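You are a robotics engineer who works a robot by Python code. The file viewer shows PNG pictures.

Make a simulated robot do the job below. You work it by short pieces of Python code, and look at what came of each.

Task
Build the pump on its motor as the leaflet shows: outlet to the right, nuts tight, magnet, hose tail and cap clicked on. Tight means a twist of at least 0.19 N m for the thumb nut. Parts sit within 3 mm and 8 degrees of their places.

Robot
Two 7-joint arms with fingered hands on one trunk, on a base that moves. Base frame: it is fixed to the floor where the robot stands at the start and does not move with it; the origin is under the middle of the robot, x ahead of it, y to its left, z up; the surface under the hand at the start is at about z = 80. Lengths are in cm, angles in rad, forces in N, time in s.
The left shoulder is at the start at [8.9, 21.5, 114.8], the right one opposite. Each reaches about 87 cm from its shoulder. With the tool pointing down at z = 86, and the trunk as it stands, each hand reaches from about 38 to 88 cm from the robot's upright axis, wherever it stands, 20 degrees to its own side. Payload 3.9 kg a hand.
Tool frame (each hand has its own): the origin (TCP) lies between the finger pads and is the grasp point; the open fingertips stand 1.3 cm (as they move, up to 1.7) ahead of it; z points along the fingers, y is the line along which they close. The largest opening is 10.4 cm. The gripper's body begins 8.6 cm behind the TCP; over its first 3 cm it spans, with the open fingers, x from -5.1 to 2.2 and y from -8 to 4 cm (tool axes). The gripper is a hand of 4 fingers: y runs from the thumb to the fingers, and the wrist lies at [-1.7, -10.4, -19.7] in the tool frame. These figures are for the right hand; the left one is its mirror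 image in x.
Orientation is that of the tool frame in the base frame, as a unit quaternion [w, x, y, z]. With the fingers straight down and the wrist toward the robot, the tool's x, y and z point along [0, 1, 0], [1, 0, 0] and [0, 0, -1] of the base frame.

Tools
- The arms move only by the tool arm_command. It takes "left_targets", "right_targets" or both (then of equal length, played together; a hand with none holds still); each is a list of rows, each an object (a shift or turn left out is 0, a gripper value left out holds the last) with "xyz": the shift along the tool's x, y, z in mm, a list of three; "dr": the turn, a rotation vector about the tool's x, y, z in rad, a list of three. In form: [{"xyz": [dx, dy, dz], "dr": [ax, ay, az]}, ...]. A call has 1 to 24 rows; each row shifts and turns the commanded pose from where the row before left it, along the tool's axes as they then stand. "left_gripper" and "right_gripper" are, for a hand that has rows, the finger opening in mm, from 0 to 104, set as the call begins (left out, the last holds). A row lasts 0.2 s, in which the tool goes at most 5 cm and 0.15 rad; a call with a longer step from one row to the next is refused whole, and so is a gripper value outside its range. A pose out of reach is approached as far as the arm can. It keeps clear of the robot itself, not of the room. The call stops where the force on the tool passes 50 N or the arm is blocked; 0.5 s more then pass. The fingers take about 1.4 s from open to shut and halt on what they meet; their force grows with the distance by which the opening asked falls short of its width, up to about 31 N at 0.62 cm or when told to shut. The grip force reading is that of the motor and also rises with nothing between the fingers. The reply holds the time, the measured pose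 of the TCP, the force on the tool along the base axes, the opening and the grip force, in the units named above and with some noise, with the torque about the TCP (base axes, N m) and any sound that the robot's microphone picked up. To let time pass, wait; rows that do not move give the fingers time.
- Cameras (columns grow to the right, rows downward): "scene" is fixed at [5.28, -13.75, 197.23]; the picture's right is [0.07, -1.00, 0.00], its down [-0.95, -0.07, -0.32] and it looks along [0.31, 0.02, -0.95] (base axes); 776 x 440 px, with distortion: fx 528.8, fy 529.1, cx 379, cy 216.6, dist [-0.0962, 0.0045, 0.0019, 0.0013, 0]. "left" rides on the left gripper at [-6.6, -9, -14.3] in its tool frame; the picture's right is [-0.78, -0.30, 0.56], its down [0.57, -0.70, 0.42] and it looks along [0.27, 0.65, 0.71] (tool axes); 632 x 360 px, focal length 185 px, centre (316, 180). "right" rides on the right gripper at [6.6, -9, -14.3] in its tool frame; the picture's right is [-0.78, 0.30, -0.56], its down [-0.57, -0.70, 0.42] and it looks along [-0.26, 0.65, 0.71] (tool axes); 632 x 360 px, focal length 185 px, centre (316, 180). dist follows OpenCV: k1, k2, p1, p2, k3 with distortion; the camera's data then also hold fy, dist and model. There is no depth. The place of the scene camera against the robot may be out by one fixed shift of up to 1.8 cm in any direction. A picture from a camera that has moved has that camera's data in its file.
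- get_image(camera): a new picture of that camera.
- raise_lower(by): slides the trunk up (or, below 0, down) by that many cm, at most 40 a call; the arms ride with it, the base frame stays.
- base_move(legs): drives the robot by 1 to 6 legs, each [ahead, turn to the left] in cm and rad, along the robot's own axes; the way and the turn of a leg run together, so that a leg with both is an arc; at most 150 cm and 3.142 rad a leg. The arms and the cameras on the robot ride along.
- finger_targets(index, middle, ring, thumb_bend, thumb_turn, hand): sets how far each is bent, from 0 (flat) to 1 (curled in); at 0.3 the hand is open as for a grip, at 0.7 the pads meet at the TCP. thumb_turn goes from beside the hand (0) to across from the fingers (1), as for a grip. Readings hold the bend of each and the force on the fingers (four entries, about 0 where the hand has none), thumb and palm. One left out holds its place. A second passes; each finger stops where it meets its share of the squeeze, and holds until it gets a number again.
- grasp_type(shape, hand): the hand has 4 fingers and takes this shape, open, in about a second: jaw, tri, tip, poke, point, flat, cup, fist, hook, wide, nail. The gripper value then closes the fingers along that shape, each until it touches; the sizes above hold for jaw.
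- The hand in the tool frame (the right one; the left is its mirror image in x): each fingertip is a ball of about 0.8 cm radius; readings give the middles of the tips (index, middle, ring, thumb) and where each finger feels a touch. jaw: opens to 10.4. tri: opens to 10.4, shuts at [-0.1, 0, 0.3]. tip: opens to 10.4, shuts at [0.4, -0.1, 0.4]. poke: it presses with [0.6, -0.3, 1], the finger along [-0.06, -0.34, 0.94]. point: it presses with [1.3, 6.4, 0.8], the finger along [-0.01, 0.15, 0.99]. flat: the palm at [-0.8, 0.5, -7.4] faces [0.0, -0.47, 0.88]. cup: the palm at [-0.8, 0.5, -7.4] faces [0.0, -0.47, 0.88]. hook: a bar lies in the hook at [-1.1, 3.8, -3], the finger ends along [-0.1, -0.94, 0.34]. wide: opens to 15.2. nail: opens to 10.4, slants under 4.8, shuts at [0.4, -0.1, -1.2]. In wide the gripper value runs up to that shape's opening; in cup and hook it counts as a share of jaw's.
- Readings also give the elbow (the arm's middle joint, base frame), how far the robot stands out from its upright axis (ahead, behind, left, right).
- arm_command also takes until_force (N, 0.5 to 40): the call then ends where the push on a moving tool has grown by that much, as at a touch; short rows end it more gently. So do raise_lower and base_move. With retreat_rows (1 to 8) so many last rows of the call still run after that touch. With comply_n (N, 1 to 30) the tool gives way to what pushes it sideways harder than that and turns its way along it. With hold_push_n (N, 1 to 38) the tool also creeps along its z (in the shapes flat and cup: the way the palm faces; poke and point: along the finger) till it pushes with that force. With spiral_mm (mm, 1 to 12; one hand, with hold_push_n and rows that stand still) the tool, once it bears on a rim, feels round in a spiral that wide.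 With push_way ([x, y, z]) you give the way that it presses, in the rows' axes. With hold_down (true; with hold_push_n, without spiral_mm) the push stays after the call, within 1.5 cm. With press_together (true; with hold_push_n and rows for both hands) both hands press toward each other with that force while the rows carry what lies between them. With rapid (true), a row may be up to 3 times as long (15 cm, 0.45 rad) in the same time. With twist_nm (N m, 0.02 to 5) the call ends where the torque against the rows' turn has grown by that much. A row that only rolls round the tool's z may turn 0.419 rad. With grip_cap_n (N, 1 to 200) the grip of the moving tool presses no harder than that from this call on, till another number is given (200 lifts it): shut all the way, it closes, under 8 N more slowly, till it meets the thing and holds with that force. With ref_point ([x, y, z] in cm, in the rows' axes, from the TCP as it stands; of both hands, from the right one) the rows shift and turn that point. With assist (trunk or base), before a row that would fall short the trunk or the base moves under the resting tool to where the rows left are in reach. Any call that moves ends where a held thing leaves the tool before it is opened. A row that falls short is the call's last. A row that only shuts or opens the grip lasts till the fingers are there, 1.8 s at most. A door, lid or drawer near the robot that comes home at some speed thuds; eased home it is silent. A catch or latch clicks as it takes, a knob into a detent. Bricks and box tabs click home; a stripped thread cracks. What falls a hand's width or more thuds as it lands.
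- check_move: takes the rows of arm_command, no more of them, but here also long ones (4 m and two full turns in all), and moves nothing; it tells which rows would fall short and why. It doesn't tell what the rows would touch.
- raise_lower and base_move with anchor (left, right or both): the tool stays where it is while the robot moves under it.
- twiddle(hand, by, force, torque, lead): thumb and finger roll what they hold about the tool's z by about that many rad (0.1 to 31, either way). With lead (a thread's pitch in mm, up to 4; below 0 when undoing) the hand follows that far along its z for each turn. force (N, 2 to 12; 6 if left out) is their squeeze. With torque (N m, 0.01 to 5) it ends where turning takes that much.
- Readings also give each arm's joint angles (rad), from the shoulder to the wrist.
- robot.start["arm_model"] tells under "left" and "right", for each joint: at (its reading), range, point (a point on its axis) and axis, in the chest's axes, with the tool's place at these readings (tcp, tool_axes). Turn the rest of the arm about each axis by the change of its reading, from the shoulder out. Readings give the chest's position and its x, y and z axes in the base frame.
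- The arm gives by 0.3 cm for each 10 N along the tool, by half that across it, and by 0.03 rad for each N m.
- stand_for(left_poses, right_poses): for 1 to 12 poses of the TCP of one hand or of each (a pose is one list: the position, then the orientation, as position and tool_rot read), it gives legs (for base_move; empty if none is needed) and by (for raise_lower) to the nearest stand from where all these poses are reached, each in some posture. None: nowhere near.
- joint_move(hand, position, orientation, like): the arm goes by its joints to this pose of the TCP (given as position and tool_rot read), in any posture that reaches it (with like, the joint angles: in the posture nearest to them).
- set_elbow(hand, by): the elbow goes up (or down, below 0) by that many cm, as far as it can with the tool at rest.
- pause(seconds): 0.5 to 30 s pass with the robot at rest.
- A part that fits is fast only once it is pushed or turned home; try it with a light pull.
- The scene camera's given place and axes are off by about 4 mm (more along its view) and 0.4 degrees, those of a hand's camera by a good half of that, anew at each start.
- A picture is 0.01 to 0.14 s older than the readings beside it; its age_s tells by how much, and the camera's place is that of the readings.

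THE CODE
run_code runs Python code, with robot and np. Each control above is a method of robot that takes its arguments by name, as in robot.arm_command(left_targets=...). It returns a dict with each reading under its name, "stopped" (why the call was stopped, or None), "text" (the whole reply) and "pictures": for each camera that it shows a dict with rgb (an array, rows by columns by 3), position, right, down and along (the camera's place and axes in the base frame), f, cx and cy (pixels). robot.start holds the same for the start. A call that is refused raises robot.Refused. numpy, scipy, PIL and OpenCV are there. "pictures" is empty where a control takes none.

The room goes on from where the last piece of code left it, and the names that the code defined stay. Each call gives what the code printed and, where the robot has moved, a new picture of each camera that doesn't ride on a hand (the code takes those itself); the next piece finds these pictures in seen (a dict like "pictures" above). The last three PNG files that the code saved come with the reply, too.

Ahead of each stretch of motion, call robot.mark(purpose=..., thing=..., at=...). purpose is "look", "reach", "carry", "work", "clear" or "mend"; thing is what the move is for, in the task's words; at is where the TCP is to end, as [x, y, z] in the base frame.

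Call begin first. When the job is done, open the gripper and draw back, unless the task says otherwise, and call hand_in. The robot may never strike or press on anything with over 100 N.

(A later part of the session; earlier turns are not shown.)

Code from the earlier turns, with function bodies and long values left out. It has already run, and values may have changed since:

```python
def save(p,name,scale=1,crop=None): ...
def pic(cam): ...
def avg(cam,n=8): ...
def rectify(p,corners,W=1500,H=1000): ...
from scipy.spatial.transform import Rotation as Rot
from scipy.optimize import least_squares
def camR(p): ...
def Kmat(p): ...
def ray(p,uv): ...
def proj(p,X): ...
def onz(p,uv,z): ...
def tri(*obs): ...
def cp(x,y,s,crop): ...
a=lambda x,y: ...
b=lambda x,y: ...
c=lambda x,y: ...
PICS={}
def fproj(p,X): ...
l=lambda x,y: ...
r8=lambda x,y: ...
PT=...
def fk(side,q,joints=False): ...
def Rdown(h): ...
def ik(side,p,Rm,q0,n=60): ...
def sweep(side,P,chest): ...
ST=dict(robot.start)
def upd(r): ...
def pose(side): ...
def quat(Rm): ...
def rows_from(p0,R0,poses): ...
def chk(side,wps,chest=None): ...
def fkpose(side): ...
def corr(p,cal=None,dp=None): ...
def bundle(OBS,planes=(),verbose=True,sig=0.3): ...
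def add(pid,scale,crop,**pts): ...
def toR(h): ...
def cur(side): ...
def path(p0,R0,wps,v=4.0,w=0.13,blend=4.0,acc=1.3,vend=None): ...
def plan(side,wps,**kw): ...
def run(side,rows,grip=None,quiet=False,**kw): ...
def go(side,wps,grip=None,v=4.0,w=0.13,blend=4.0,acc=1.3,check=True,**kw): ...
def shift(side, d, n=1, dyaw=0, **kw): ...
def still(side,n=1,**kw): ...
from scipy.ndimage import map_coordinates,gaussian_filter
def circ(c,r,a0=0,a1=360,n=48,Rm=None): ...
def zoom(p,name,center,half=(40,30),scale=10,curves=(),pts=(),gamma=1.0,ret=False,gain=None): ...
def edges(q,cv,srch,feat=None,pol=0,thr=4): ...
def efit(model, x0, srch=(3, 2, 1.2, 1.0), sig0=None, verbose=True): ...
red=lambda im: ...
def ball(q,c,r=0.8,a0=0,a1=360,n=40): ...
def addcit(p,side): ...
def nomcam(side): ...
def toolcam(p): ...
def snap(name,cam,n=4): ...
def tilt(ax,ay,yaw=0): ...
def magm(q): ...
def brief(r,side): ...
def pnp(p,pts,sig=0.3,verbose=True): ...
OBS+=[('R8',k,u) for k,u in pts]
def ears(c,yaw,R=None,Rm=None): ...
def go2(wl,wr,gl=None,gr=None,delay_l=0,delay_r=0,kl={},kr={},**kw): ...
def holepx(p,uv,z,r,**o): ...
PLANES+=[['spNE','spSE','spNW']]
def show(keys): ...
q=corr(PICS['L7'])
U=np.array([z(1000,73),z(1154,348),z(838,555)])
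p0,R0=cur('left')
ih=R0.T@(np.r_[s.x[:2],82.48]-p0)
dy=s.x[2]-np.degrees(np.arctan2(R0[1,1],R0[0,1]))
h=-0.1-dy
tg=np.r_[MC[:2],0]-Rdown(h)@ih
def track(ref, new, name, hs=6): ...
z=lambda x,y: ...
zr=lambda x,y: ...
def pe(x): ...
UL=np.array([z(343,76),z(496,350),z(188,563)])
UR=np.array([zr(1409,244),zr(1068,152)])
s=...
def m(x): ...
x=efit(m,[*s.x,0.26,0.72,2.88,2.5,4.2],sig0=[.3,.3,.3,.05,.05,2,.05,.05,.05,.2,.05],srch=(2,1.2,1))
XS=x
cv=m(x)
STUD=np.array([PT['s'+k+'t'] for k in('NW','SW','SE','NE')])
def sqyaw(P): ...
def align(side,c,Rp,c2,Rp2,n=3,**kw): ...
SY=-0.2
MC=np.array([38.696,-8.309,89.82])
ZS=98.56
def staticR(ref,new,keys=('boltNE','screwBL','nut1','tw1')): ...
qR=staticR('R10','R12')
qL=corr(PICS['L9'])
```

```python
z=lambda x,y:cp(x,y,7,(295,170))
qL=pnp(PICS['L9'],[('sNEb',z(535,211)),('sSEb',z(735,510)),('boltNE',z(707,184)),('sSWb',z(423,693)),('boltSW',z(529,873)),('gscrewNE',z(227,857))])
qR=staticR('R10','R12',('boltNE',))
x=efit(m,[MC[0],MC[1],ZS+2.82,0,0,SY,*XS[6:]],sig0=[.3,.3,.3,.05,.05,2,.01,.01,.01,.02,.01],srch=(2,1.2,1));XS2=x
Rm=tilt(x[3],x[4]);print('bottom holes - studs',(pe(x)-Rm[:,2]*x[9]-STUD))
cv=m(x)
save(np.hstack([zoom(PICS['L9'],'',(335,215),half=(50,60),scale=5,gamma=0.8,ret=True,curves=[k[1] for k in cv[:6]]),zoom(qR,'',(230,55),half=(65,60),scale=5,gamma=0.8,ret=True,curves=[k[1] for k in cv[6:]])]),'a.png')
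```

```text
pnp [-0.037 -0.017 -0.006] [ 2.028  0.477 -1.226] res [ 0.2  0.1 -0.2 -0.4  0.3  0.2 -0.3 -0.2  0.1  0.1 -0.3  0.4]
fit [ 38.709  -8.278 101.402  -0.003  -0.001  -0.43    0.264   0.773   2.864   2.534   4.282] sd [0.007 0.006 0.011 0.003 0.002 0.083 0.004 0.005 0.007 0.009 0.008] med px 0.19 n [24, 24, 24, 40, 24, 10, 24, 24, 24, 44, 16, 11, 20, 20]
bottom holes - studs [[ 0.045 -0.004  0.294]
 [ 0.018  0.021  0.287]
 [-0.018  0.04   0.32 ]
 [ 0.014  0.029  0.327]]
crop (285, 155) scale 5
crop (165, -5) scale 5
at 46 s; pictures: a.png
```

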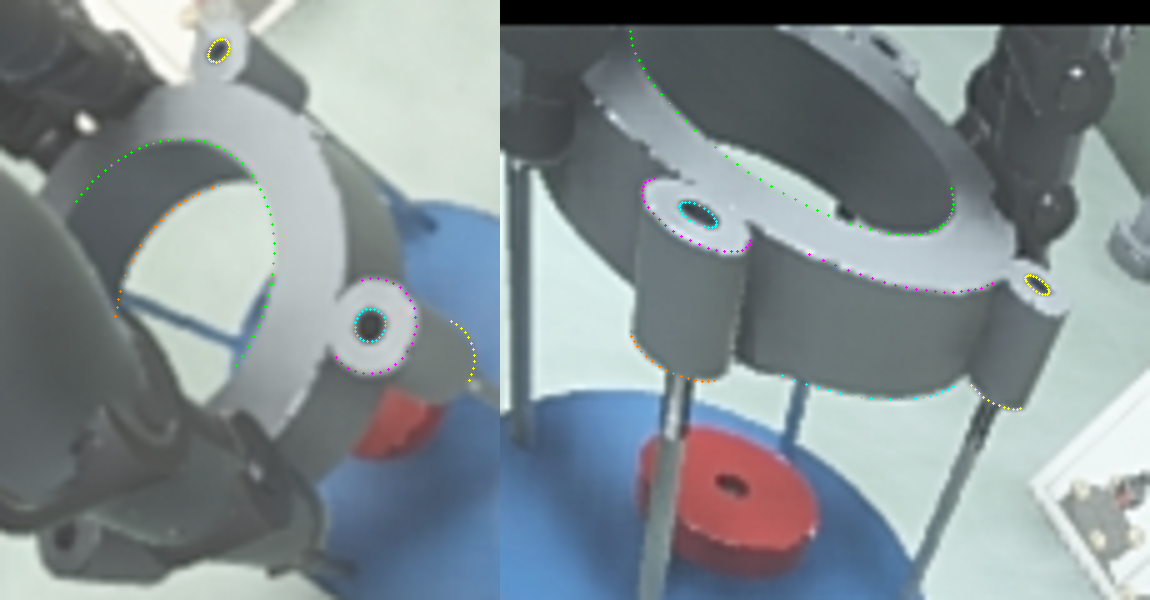

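```python
r=shift('left',[-0.015,-0.02,-1.2],n=6,dyaw=0.15,until_force=5)
```

```text
[left] t=47.6 p=[37.87 -8.21 99.88] h=-1.3 zax=[0.001 0.047] F=[0.7, 0.4, -0.9] M=[-0.01, 0.0, -0.01] w=7.95 gf=14.4 ff=[8.9, 5.7, 0.1, 0.0, 14.4, 0.1]
   touch [[-1.07, 4.58, -0.41], [1.0, 4.58, 0.6], None, [-0.1, -3.6, 0.11]]
   >> left joints allow a turn about the tool's z of: [1.047, -5.585]
at 48 s; pictures: scene
```

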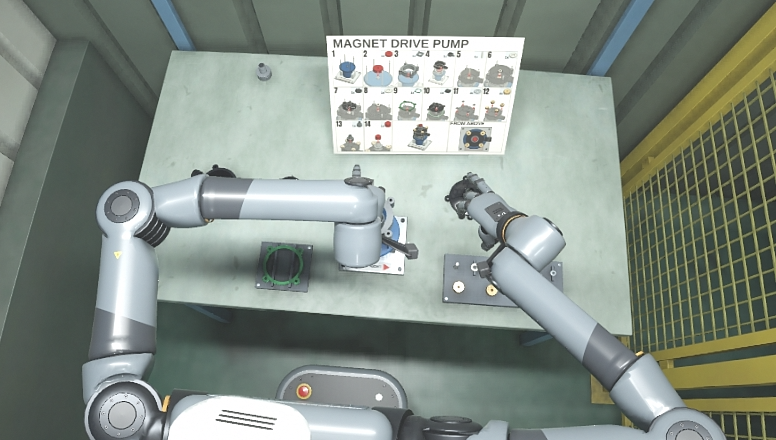

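```python
r=shift('left',[0,0,-8.3],n=17,until_force=7)
snap('R13','right')
save(zoom(PICS['R13'],'',(210,85),half=(70,70),scale=5,gamma=0.8,ret=True),'a.png')
```

```text
[left] t=51.6 p=[37.99 -8.22 92.75] h=-1.3 zax=[0.    0.051] F=[-0.4, -1.0, -0.9] M=[0.01, 0.02, 0.0] w=7.91 gf=14.5 ff=[8.3, 5.7, 0.2, 0.0, 13.7, 0.0]
   touch [[-1.11, 4.61, -0.4], [0.94, 4.57, 0.75], None, [-0.15, -3.68, 0.4]]
   >> left joints allow a turn about the tool's z of: [1.047, -5.061] | stopped in row 17 (left hand): the force on the tool changed by as much as was asked; the commanded pose now lies on the row's line, as far along as the tool got
crop (140, 15) scale 5
at 52 s; pictures: scene, a.png
```

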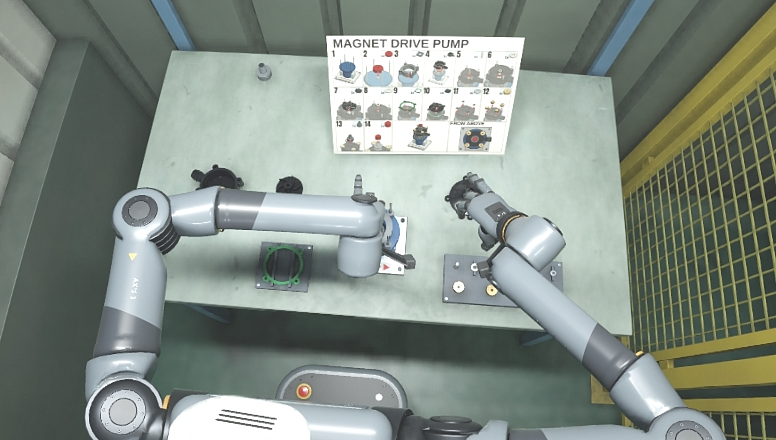

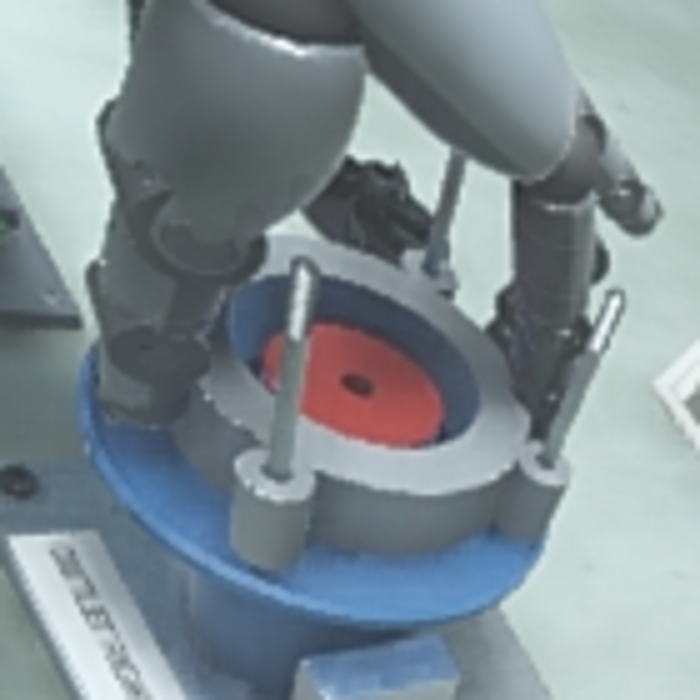

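```python
qR=staticR('R10','R13',('boltNE',))
def mR(x):
    Rm=tilt(x[3],x[4]);E=pe(x);c=x[:3];dn=-Rm[:,2]*2.53
    return [(qR,circ(E[2],0.773,170,330,Rm=Rm,n=24),{}),(qR,circ(c,2.864,-120,110,Rm=Rm),{}),(qR,circ(c,4.28,-115,-60,Rm=Rm,n=20),{}),(qR,circ(c+dn,4.28,-115,-60,Rm=Rm,n=20),{})]
zt=tri((qR,cp(280,476,5,(140,15))),({'position':STUD[2]+[0,0,50],'right':np.array([1.,0,0]),'down':np.array([0,-1.,0]),'along':np.array([0,0,-1.]),'f':100,'cx':0,'cy':0},(0,0)))[0][2];print(zt)
x=efit(mR,[MC[0],MC[1],zt,0,0,SY],sig0=[.02,.02,.5,.01,.01,.2],srch=(2,1.2,1))
```

```text
92.83004894085491
fit [38.679 -8.299 92.865 -0.001 -0.004 -0.344] sd [0.021 0.025 0.029 0.003 0.004 0.151] med px 0.1 n [24, 47, 20, 17]
at 52 s; pictures: none, as the robot has not moved
```

```python
robot.mark(purpose='clear',thing='spacer ring',at=[38.0,-8.2,104])
r=upd(robot.finger_targets(index=0.29,middle=0.29,thumb_bend=0.28,hand='left'));brief(r,'left');print(ST['left_fingertips'])
snap('R14','right');qR=staticR('R10','R14',('boltNE',))
x=efit(mR,[MC[0],MC[1],92.4,0,0,SY],sig0=[.02,.02,.5,.01,.01,.2],srch=(2,1.2,1))
zoom(qR,'a.png',(210,95),half=(65,50),scale=5,gamma=0.8,curves=[k[1] for k in mR(x)])
# housing measurement
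Sc=corr(PICS['S6'])
zoom(PICS['S6'],'b.png',(217,187),half=(32,28),scale=16,gain=(15,110))
zoom(PICS['L5'],'c.png',(308,125),half=(38,36),scale=12,gain=(15,120))
```

```text
[left] t=52.8 p=[37.85 -8.25 92.66] h=-1.3 zax=[0.001 0.048] F=[-0.19, -0.34, -0.2] M=[0.01, -0.02, 0.02] w=10.61 gf=0.0 ff=[0.0, 0.0, 0.0, 0.0, 0.0, 0.0]
[[-1.18, 5.97, 0.28], [1.1, 6.34, 0.42], [3.91, 9.72, -2.42], [0.02, -6.27, 0.11]]
fit [38.691 -8.258 92.302  0.012 -0.009  0.288] sd [0.019 0.027 0.032 0.004 0.004 0.16 ] med px 0.1 n [24, 46, 20, 20]
a.png crop (145, 45) scale 5
b.png crop (185, 159) scale 16
c.png crop (270, 89) scale 12
at 53 s; pictures: scene, a.png, b.png, c.png
```

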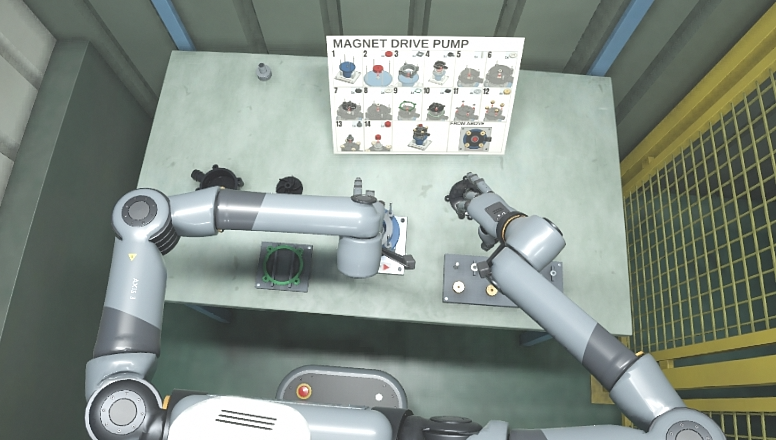

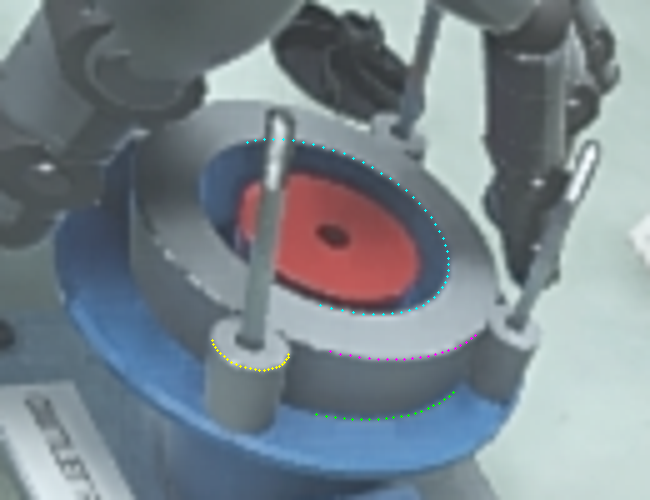

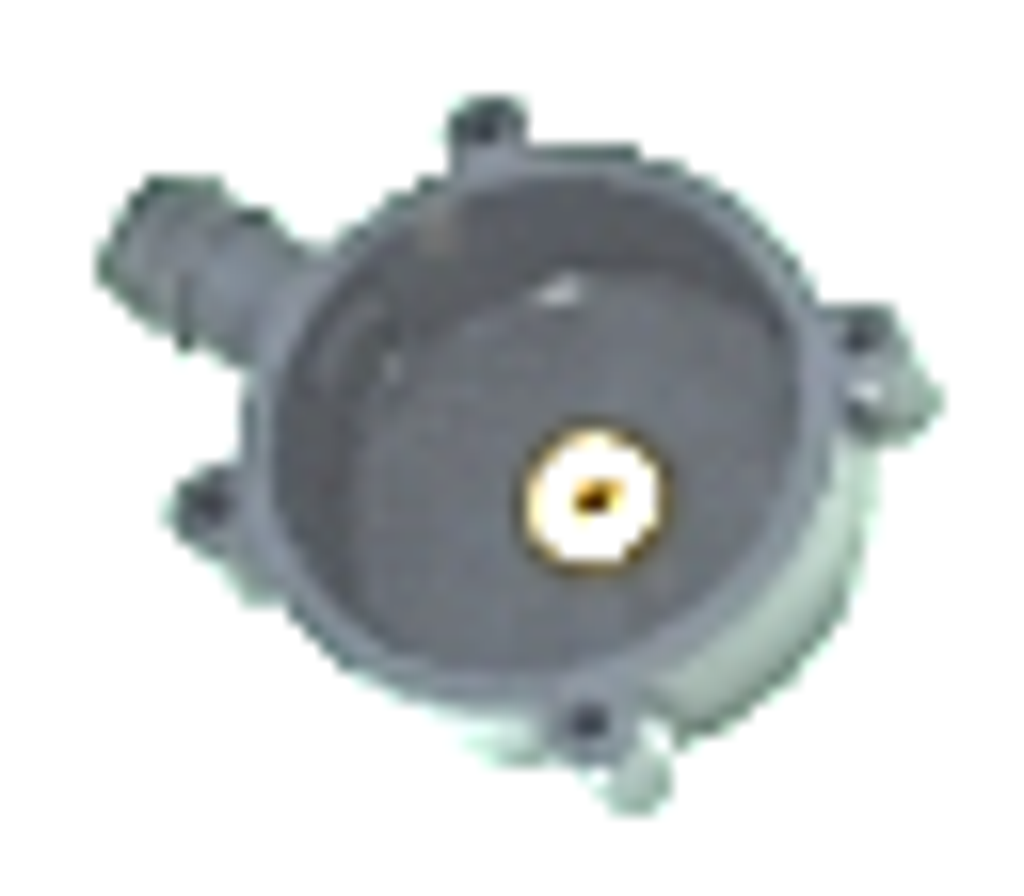

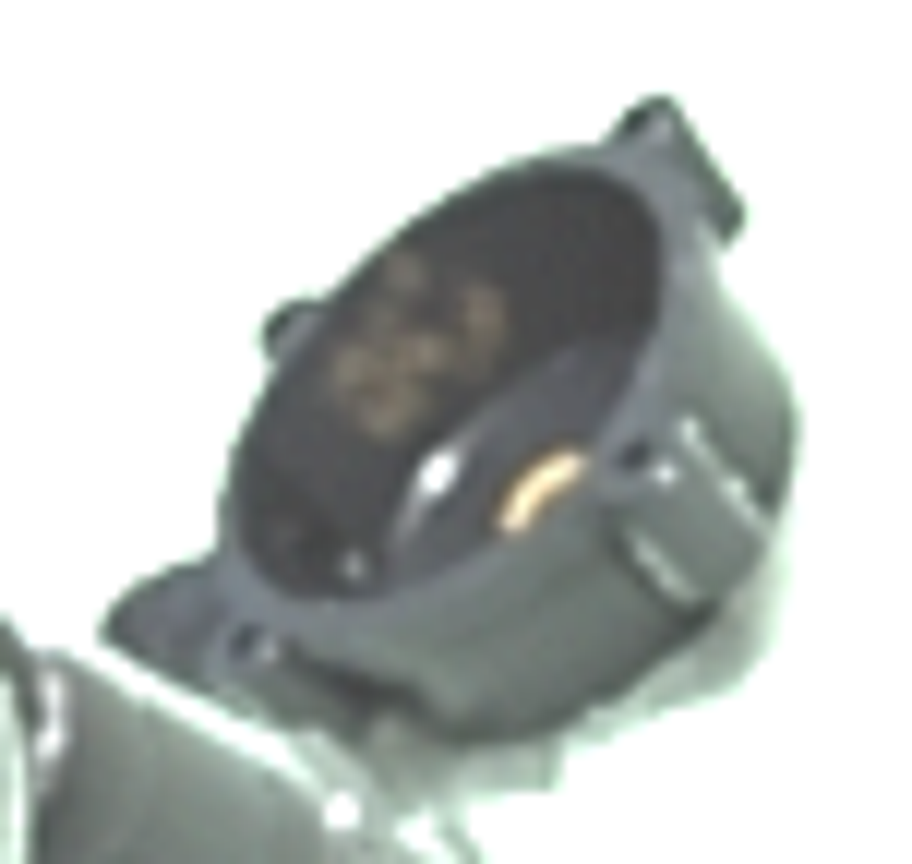

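```python
Sc=corr(PICS['S6']);q5=corr(PICS['L5'])
U=np.array([cp(*u,16,(185,159)) for u in((208,503),(590,722),(860,332),(484,125))])
U5=np.array([cp(*u,12,(270,89)) for u in((246,640),(636,456),(643,120),(286,325))])
s=least_squares(lambda x:np.r_[(fproj(Sc,ears(x[:3],x[3]))-U).ravel(),0.7*(fproj(q5,ears(x[:3],x[3]))-U5).ravel()],[49,29,84.4,64]);print(s.x,s.fun.round(1));HO=s.x
def mh(x): return [(Sc,circ([x[0],x[1],HO[2]],x[2]),{}),(Sc,circ([x[0],x[1],HO[2]],x[3],-50,5,12),{}),(Sc,circ([x[0],x[1],HO[2]],x[3],125,160,12),{}),(Sc,circ([x[0],x[1],x[4]],x[5]),{})]
x=efit(mh,[HO[0],HO[1],3.7,4.25,81.2,0.9],sig0=[.1,.1,1,1,1,1])
hh=HO[3]+90
tg=np.r_[HO[:2],0]-Rdown(hh)@np.array([0,0.45,0])
p0=cur('left')[0]
wl=[(p0[0],p0[1],105,-1),(44,12,104,75),(tg[0],tg[1],97,hh),(tg[0],tg[1],89.5,hh)]
print(chk('left',wl+[(tg[0],tg[1],84,hh),(tg[0],tg[1],95,hh),(44,12,106,75),(38.2,-8.2,106,0),(38.2,-8.2,96,0)]))
```

```text
[49.198 29.208 83.79  64.493] [ 0.5 -0.   0.  -0.2 -0.1  0.3  0.1  0.2 -0.   0.  -0.  -0.  -0.4  0.2 -0.2 -0.2]
fit [49.143 29.218  3.971  4.575 81.339  0.635] sd [0.014 0.014 0.012 0.017 0.046 0.014] med px 0.09 n [47, 12, 9, 43]
every row is in reach
at 53 s; pictures: scene
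```

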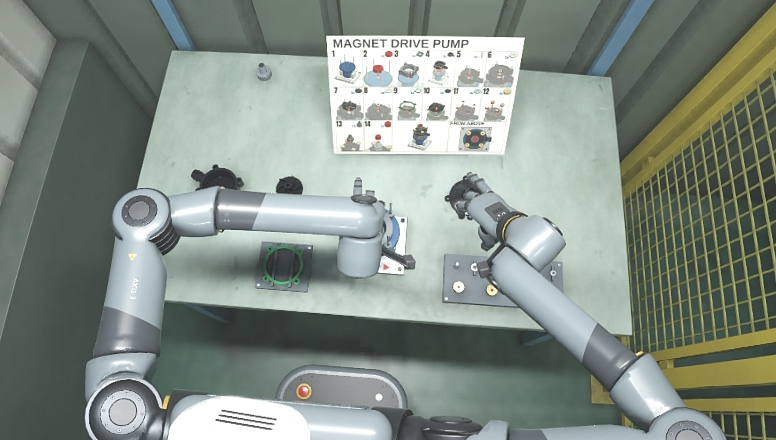

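```python
robot.mark(purpose='reach',thing='pump housing',at=[tg[0],tg[1],83.5])
go('left',wl)
snap('L10','left');snap('S8','scene')
print(ST['left_joint angles'],ST['left_elbow'])
zoom(PICS['L10'],'a.png',(350,225),half=(70,60),scale=8,gain=(10,160))
```

```text
[left] t=59.4 p=[49.59 29.16 89.57] h=154.5 zax=[0.004 0.003] F=[-0.5, -0.7, -0.4] M=[0.0, -0.01, 0.02] w=10.77 gf=0.0 ff=[0.0, 0.0, 0.0, 0.0, 0.0, 0.0]
   >> left joints allow a turn about the tool's z of: [2.793, -3.142]
[1.407, 0.651, -1.826, 0.581, -1.283, 1.833, -0.312] [26.76, 30.48, 120.52]
a.png crop (280, 165) scale 8
at 59 s; pictures: scene, a.png
```

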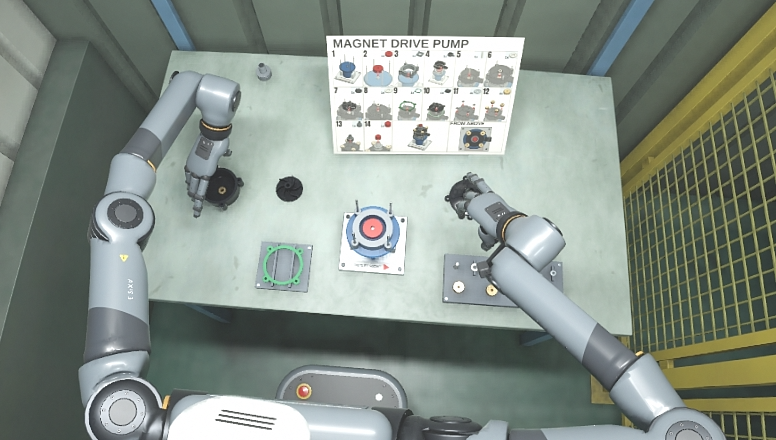

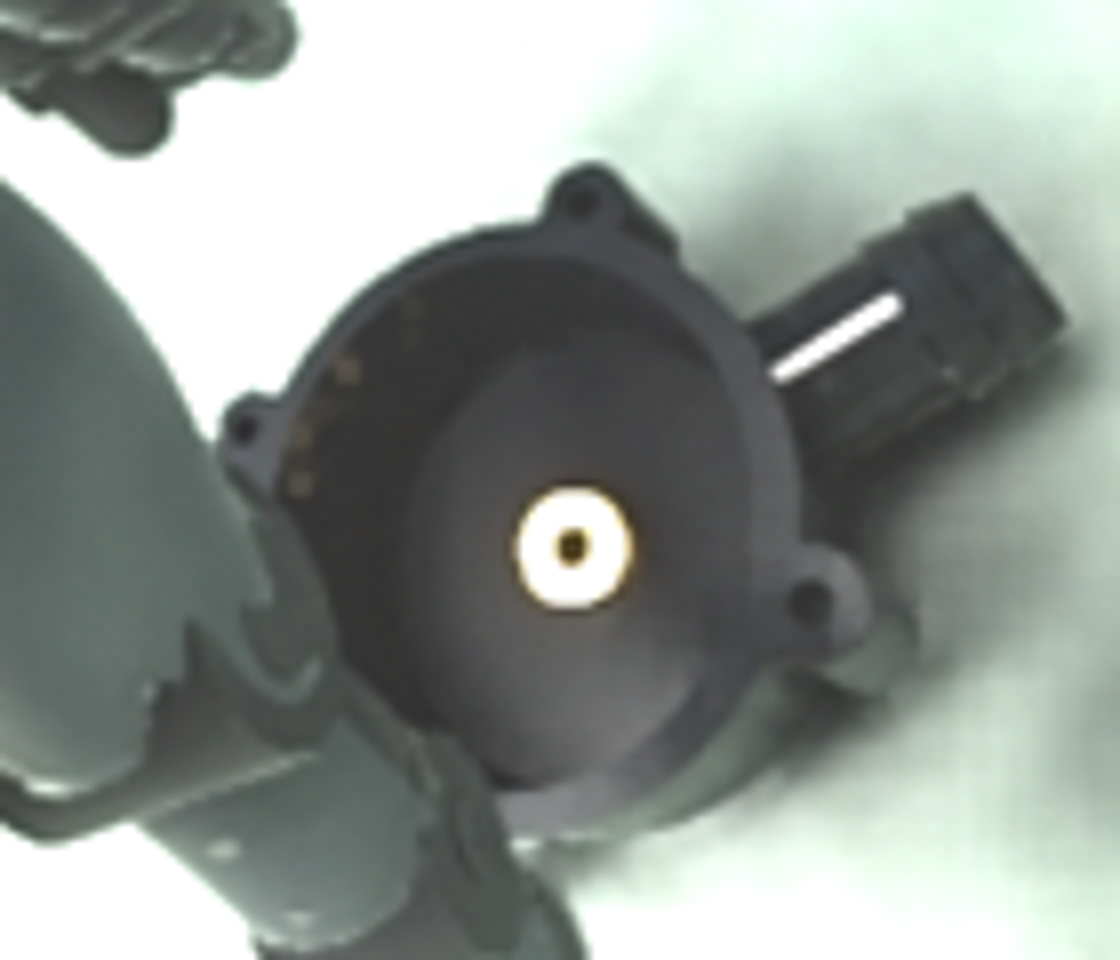

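```python
add('L10',8,(280,165),hW=(583,201),hN=(811,600),hS=(243,428),bush=(572,547))
add('S6',16,(185,159),hW=(208,503),hS=(590,722),hE=(860,332),hN=(484,125),bush=(595,497))
add('L5',12,(270,89),hW=(246,640),hS=(636,456),hE=(643,120))
PLANES+=[['hW','hS','hE','hN']]
bundle(OBS,PLANES);show(('h','bush','sp'))
MC=np.mean([PT['s'+k+'b'] for k in('NE','NW','SE','SW')],0);STUD=np.array([PT['s'+k+'t'] for k in('NW','SW','SE','NE')]);print(MC,STUD.mean(0),sqyaw(STUD))
q=corr(PICS['L10']);Hs=np.array([PT[k] for k in('hW','hS','hE','hN')]);HO=np.r_[Hs.mean(0),sqyaw(Hs)];print(HO)
def mh(x):
    c=[x[0],x[1],HO[2]];E=ears(c,x[7])
    return [(q,circ(c,x[2],-30,230),{'thr':2}),(q,circ(c,x[3],122,185,16),{}),(q,circ(c,x[3],35,95,12),{'thr':2}),(q,circ([x[0],x[1],x[4]],x[5]),{}),(q,circ([x[0],x[1],x[4]],x[6]),{}),(q,circ(E[3],x[8]),{'thr':2}),(q,circ(E[0],x[8]),{'thr':2}),(q,circ(E[3],x[9],-60,100,16),{'thr':2})]
x=efit(mh,[HO[0],HO[1],3.85,4.35,PT['bush'][2],0.9,0.35,HO[3],0.26,0.7],sig0=[.1,.1,1,1,.3,1,1,1,.1,.1],srch=(1.5,1));HD=x
zoom(PICS['L10'],'a.png',(350,225),half=(55,50),scale=8,gain=(10,160),curves=[k[1] for k in mh(x)])
p0,R0=cur('left');print(R0.T@(HO[:3]-p0))
```

```text
scene [-1.038 -0.404 -0.859] [-6.2    4.598 -1.504] sd [0.244 0.284 0.227] [2.36  1.966 1.351]
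left [0.136 0.093 0.059] [-0.022 -0.226 -1.179] sd [0.133 0.108 0.153] [1.91 2.25 1.87]
right [ 0.117  0.202 -0.256] [-0.91  -2.622  1.426] sd [0.124 0.11  0.158] [1.781 1.523 1.549]
L0:0.09 L10:0.03 L2:0.16 L5:0.10 R0:0.14 R1:0.22 R10:0.20[sSEt [ 0.1 -0.9]] R7:0.15 R8:0.29 S0:0.17 S2:0.09 S3:0.22 S6:0.11
spNE [32.07 29.4  82.41]; spNW [32.49 36.32 82.41]; spSE [25.14 29.77 82.41]; bush [49.21 29.25 80.68]; hE [50.9  24.59 83.76]; hN [53.86 30.91 83.76]; hS [44.59 27.63 83.77]; hW [47.61 33.91 83.76]
[38.707 -8.29  89.809] [38.708 -8.29  98.55 ] -0.2162431506070277
[49.24  29.259 83.764 64.44 ]
fit [49.264 29.27   3.971  4.555 80.803  0.908  0.33  64.309  0.279  0.73 ] sd [0.005 0.004 0.008 0.011 0.015 0.006 0.005 0.08  0.004 0.012] med px 0.1 n [44, 16, 11, 48, 48, 48, 48, 15]
a.png crop (295, 175) scale 8
[0.088 0.373 5.809]
at 59 s; pictures: a.png
```

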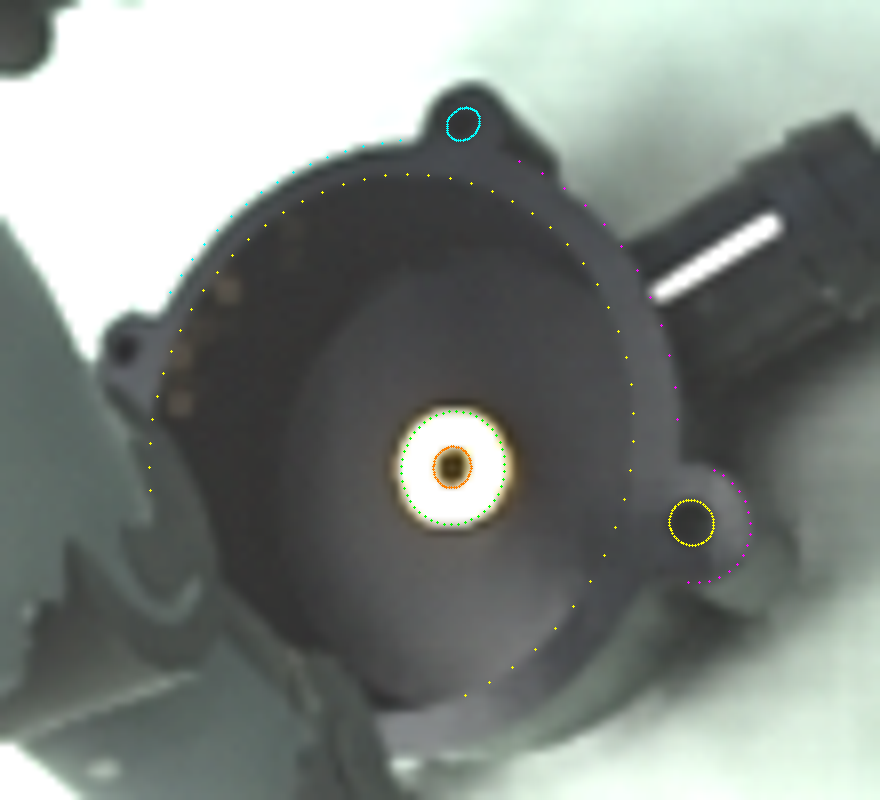

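```python
shift('left',[0.03,0.06,83.55-p0[2]],n=5,until_force=4)
r=upd(robot.finger_targets(index=0.7,middle=0.7,thumb_bend=0.7,hand='left'));brief(r,'left');print(ST['left_fingertips'],ST['left_bend'])
snap('L11','left')
zoom(PICS['L11'],'a.png',(335,215),half=(80,70),scale=6,gain=(10,160))
```

```text
[left] t=62.1 p=[49.59 29.17 83.56] h=154.5 zax=[0.003 0.002] F=[0.0, -0.5, 0.5] M=[-0.02, -0.01, -0.02] w=10.77 gf=0.0 ff=[0.0, 0.0, 0.1, 0.1, 0.0, 0.1]
   >> left joints allow a turn about the tool's z of: [4.538, 0.0]
[left] t=63.4 p=[49.67 29.09 83.7 ] h=154.4 zax=[0.005 0.003] F=[0.08, 0.14, 1.46] M=[-0.01, 0.01, 0.0] w=8.45 gf=14.3 ff=[8.5, 4.9, 0.0, 0.0, 14.4, 0.1]
   touch [[-1.15, 4.38, -0.29], [0.96, 4.53, 0.61], None, [-0.09, -3.96, -0.32]]
[[-1.22, 5.18, 0.51], [1.05, 5.12, 0.6], [3.91, 9.72, -2.42], [-0.21, -4.68, 0.57]] [0.34, 0.36, 0.0, 0.35, 0.97]
a.png crop (255, 145) scale 6
at 63 s; pictures: scene, a.png
```

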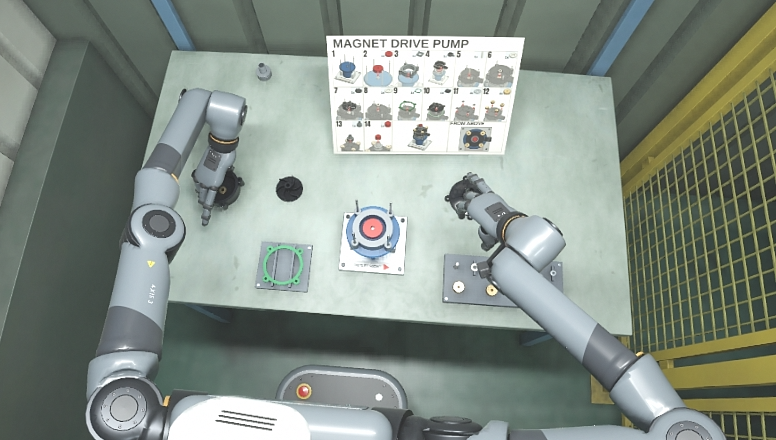

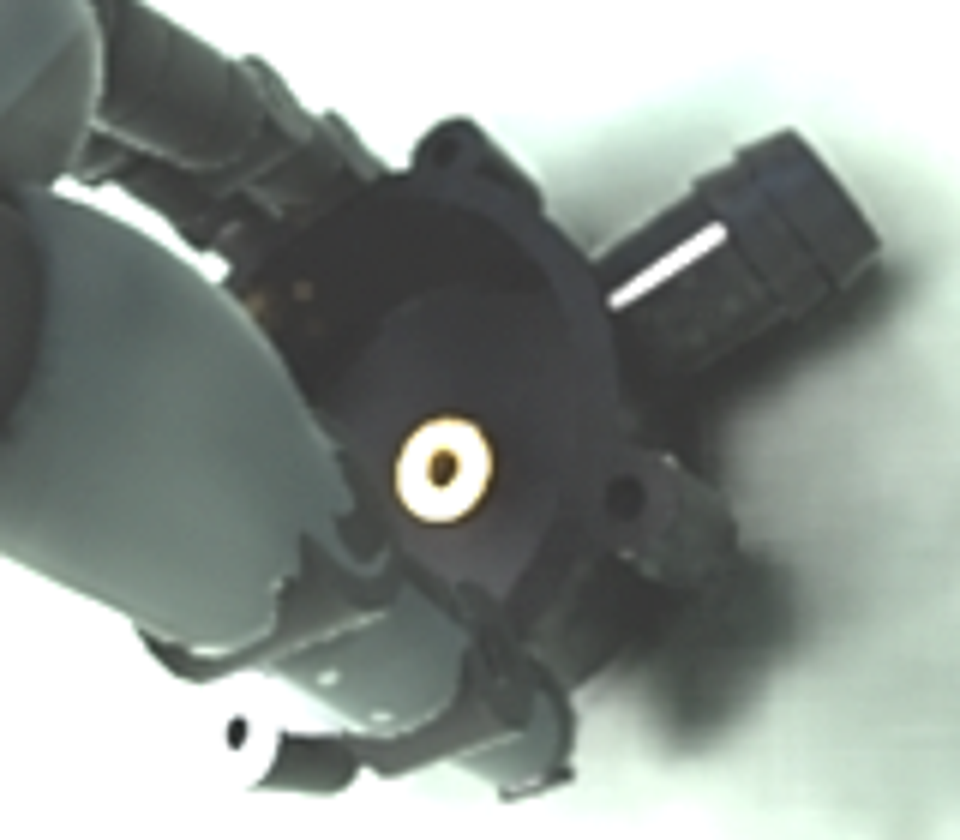

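```python
q=corr(PICS['L11']);z=lambda x,y:cp(x,y,6,(255,145))
U=np.array([z(442,152),z(625,497),z(237,733)])
s=least_squares(lambda x:np.r_[(fproj(q,ears([x[0],x[1],83.76],x[2])[[0,3,2]])-U).ravel(),fproj(q,[x[0],x[1],80.75])[0]-z(442,468)],[49.2,29.2,64.4]);print(s.x,s.fun.round(1))
p0,R0=cur('left');ih=R0.T@(np.r_[s.x[:2],83.76]-p0);h0=np.degrees(np.arctan2(R0[1,1],R0[0,1]));h=h0+(-90.2-s.x[2]);print(ih,h)
tg=np.r_[MC[:2],0]-Rdown(h)@ih
robot.mark(purpose='carry',thing='pump housing',at=[tg[0],tg[1],96.0])
go('left',[(p0[0],p0[1],94,h0),(44,13,105,75),(tg[0],tg[1],105.5,h),(tg[0],tg[1],103.3,h)],blend=3,w=0.12)
snap('L12','left');snap('R15','right')
save(np.hstack([zoom(PICS['L12'],'',(345,225),half=(75,75),scale=5,gamma=0.6,ret=True),zoom(PICS['R15'],'',(225,75),half=(75,75),scale=5,gamma=0.6,ret=True)]),'a.png')
```

```text
[49.337 28.979 64.989] [ 0.2  0.2 -0.3 -0.2  0.2 -0.1  0.1  0.2]
[ 0.244  0.254 -0.059] -0.7432397781390421
[left] t=70.0 p=[ 38.62  -8.62 103.21] h=-0.4 zax=[-0.004 -0.004] F=[0.3, 0.2, -0.8] M=[0.02, -0.01, 0.01] w=8.41 gf=13.6 ff=[8.6, 5.2, 0.0, 0.0, 14.0, 0.1]
   touch [[-1.09, 4.45, -0.26], [1.04, 4.56, 0.6], None, [-0.06, -3.93, -0.28]]
   >> left joints allow a turn about the tool's z of: [1.047, -5.585]
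crop (270, 150) scale 5
crop (150, 0) scale 5
at 70 s; pictures: scene, a.png
```

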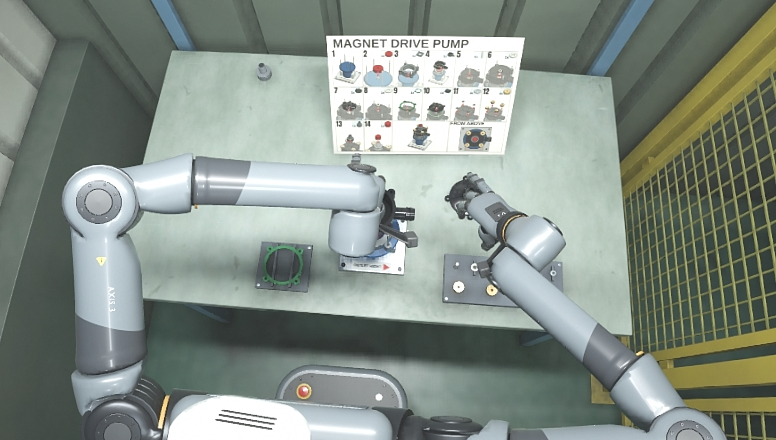

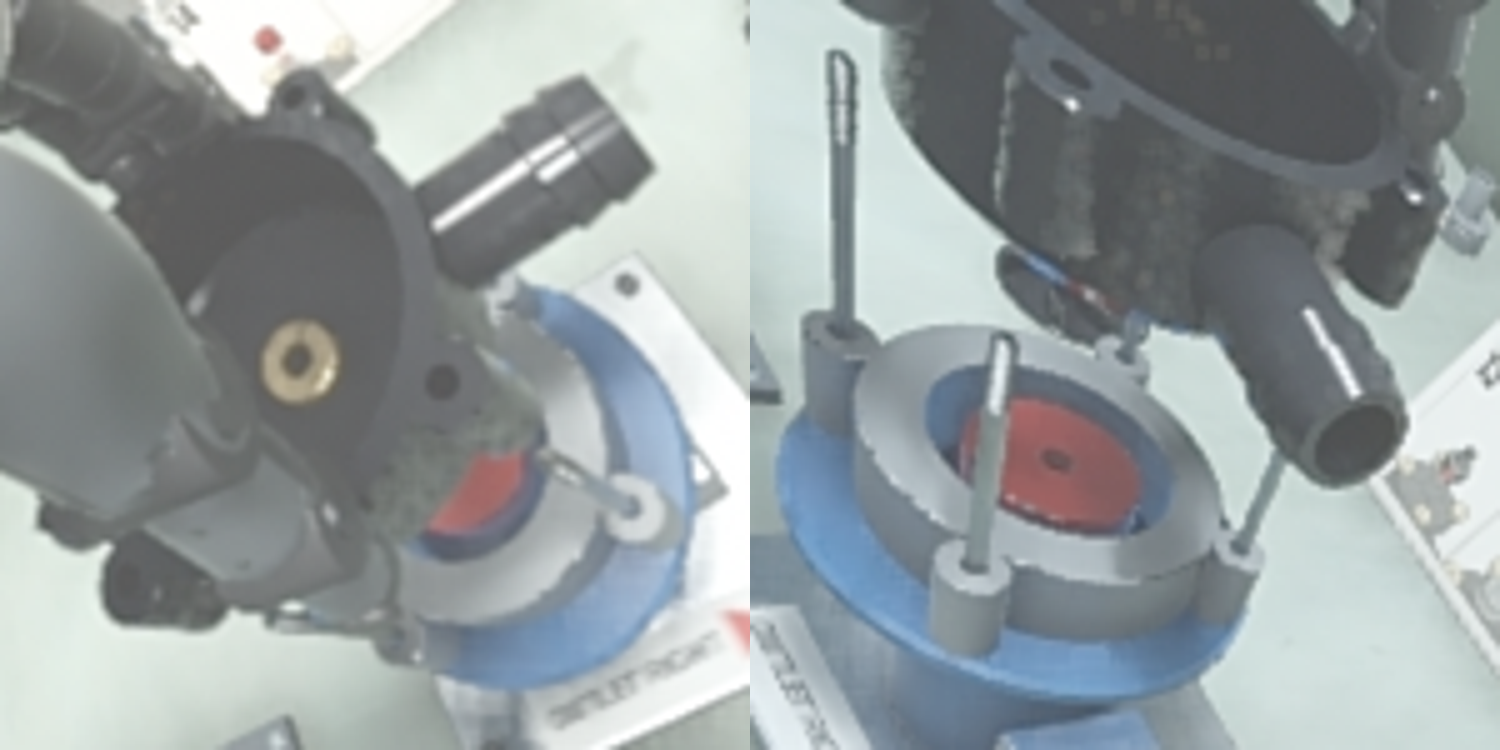

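```python
ZSP=MC[2]+2.52
at=lambda i,zz:np.r_[STUD[i][:2],zz]   # 0 NW,1 SW,2 SE,3 NE
z=lambda x,y:cp(x,y,5,(270,150));zr=lambda x,y:cp(x-750,y,5,(150,0))
qL=pnp(PICS['L12'],[('boltNE',z(627,285)),(at(2,ZSP),z(627,504)),(at(3,ZSP),z(508,291)),(at(1,ZSP),z(402,637)),('sSWt',z(275,618))])
print([track('R10','R15',k) for k in('boltNE','nut1','tw1','gscrewNE')])
qR=staticR('R10','R15',('boltNE',))
UL=np.array([z(294,96),z(441,382),z(131,580)]);UR=np.array([zr(1068,72)])
bushp=lambda x:x[:3]-tilt(x[3],x[4])[:,2]*3.0
s=least_squares(lambda x:np.r_[(fproj(qL,pe(x)[[3,2,1]])-UL).ravel(),(fproj(qR,pe(x)[[2]])-UR).ravel(),fproj(qL,bushp(x))[0]-z(298,361)],[38.7,-8.3,103.3,0,0,0]);print(s.x,s.fun.round(1))
def mH(x):
    Rm=tilt(x[3],x[4]);E=pe(x);c=x[:3];o={'thr':1.5};B=c-Rm[:,2]*x[8]
    return [(qL,circ(E[3],x[6],Rm=Rm,n=24),o),(qL,circ(E[2],x[6],Rm=Rm,n=24),o),(qL,circ(E[1],x[6],Rm=Rm,n=24),o),(qL,circ(c,x[7],-150,-10,Rm=Rm),o),(qL,circ(B,0.908,Rm=Rm,n=32),{}),
            (qR,circ(E[2],x[6],Rm=Rm,n=24),o),(qR,circ(c,x[7],-170,-20,Rm=Rm),o),(qR,circ(c,x[9],-112,-60,Rm=Rm,n=20),o)]
x=efit(mH,[*s.x,0.27,3.97,3.0,4.5],sig0=[.3,.3,.3,.05,.05,2,.03,.05,.03,.1],srch=(1.5,1.2,1));XH=x
cv=mH(x)
save(np.hstack([zoom(PICS['L12'],'',(335,220),half=(50,60),scale=6,gain=(20,150),ret=True,curves=[k[1] for k in cv[:5]]),zoom(qR,'',(235,55),half=(65,60),scale=6,gain=(20,150),ret=True,curves=[k[1] for k in cv[5:]])]),'a.png')
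```

```text
pnp [-0.077 -0.08  -0.069] [-1.27   0.337  0.073] res [ 1.   0.7  1.3  0.8 -2.3 -1.3 -0.5 -0.6  0.2  0.2]
[(array([0.027, 0.032]), np.float64(0.16741222013315185)), (array([0.025, 0.489]), np.float64(0.30968663902956756)), (array([0.028, 0.343]), np.float64(0.1898394635751258)), (array([-0.382, -0.061]), np.float64(0.36226433080439163))]
[ 39.192  -8.173 103.296  -0.024  -0.012  -0.213] [-0.1  0.6  0.4  0.3  0.1 -0.3  0.3 -0.2 -0.1 -0.3]
fit [ 39.281  -8.157 103.272  -0.007  -0.01   -0.546   0.292   3.986   3.169   4.631] sd [0.008 0.008 0.013 0.003 0.002 0.103 0.005 0.008 0.031 0.018] med px 0.16 n [23, 24, 16, 45, 32, 24, 41, 18]
crop (285, 160) scale 6
crop (170, -5) scale 6
at 70 s; pictures: a.png
```

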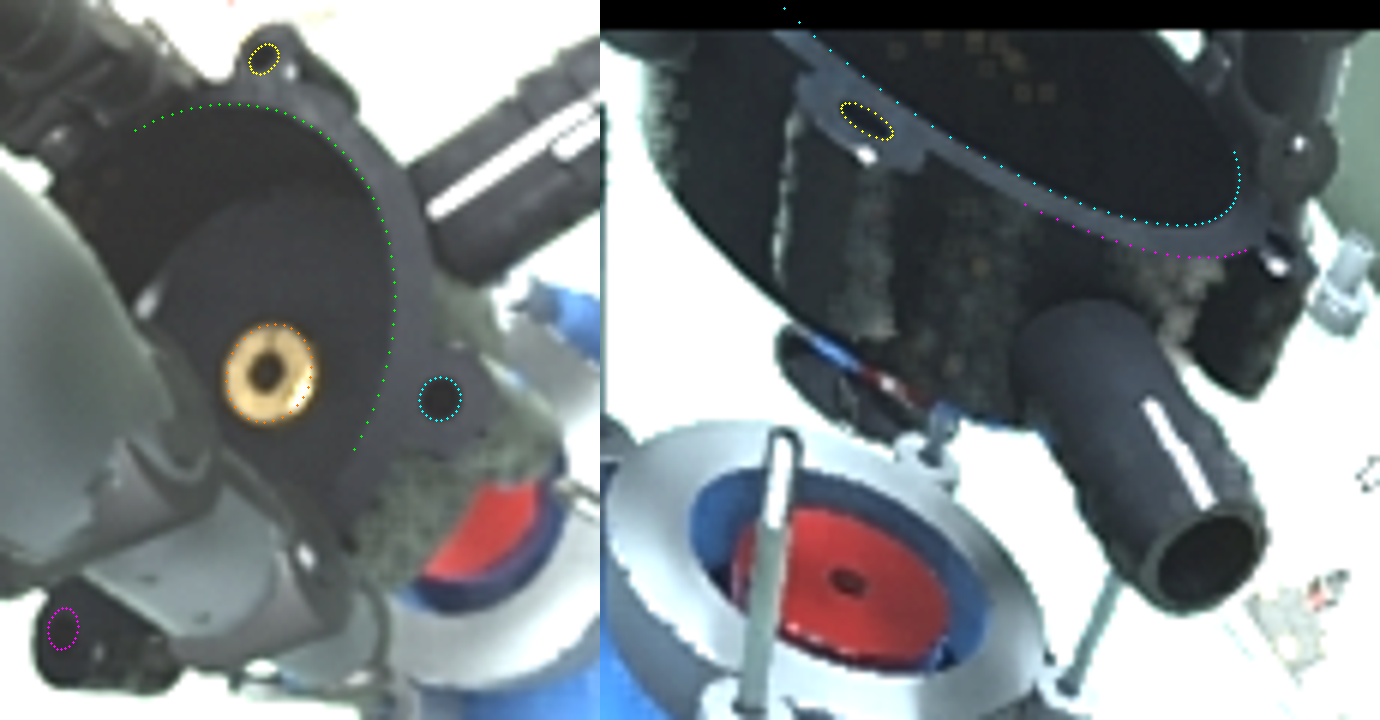

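```python
def studline(q,xy,z0,z1,side,r=0.235,n=14):
    v=np.r_[xy[:2]-q['position'][:2]];v/=np.linalg.norm(v);o=side*r*np.array([-v[1],v[0]])
    return np.c_[np.tile(xy[:2]+o,(n,1)),np.linspace(z0,z1,n)]
def epnp(p,curves,srch=(2,1.2,1),extra=(),sx=()):
    n=len(extra)
    def m(d):
        q=corr(p,None,d[:6]);return [(q,c_,o) for c_,o in curves(q,d[6:])]
    d=efit(m,np.r_[p.get('dp',np.zeros(6)),extra],srch=srch,sig0=[.06]*3+[.002]*3+list(sx));p['dp']=d[:6]
    return corr(p),[k[1] for k in m(d)]
def pnp(p,pts,sig=0.3,verbose=True):
    X=np.array([PT[k] if isinstance(k,str) else k for k,_ in pts]);U=np.array([u for _,u in pts])
    s=least_squares(lambda d:np.r_[(fproj(corr(p,None,d),X)-U).ravel()/sig,d/np.array([.06]*3+[.002]*3)],np.zeros(6),x_scale=[.06]*3+[.002]*3,loss='soft_l1')
    p['dp']=s.x
    if verbose:print('pnp',s.x[:3],s.x[3:]*1000,'res',(s.fun[:-6]*sig).round(1))
    return corr(p)
qL=pnp(PICS['L12'],[('boltNE',z(627,285)),(at(2,ZSP),z(627,504)),(at(1,ZSP),z(402,637)),('sSWt',z(275,618))])
def cvs(q,e): return [(circ(PT['boltNE'],e[0],n=24),{}),(studline(q,STUD[2],92.8,97,1),{}),(studline(q,STUD[2],92.8,97,-1),{}),(circ(at(2,ZSP),0.773,150,330,n=24),{}),(circ([MC[0],MC[1],ZSP],4.28,-205,-150,n=16),{}),(circ([MC[0],MC[1],ZSP],4.28,-115,-70,n=16),{}),(circ(MC,e[1],-100,-40,n=20),{})]
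qL,cv0=epnp(PICS['L12'],cvs,extra=[0.4,5.7],sx=[.1,.2])
x=efit(mH,[39.0,-8.3,*XH[2:]],sig0=[.3,.3,.3,.05,.05,2,.03,.05,.03,.1],srch=(3,2,1.2,1));XH=x
cv=mH(x)
save(np.hstack([zoom(PICS['L12'],'',(355,225),half=(65,65),scale=6,gamma=0.7,ret=True,curves=[k[1] for k in cv[:5]]+cv0),zoom(qR,'',(235,60),half=(60,65),scale=6,gamma=0.7,ret=True,curves=[k[1] for k in cv[5:]],pts=list(STUD))]),'a.png')
```

```text
pnp [-0.022 -0.035 -0.009] [-0.77  -1.441 -2.815] res [ 0.5  0.2  0.8  0.2 -0.9 -1.  -0.3 -0.1]
fit [ 0.076 -0.068  0.183  0.002 -0.003 -0.002  0.449  5.737] sd [0.069 0.075 0.09  0.002 0.001 0.002 0.013 0.016] med px 0.19 n [24, 10, 14, 24, 16, 16, 18]
fit [ 39.131  -8.31  103.22   -0.032   0.011  -0.249   0.291   3.964   3.025   4.582] sd [0.006 0.007 0.012 0.003 0.002 0.082 0.004 0.007 0.028 0.015] med px 0.11 n [18, 24, 22, 45, 32, 24, 40, 20]
crop (290, 160) scale 6
crop (175, -5) scale 6
at 70 s; pictures: a.png
```

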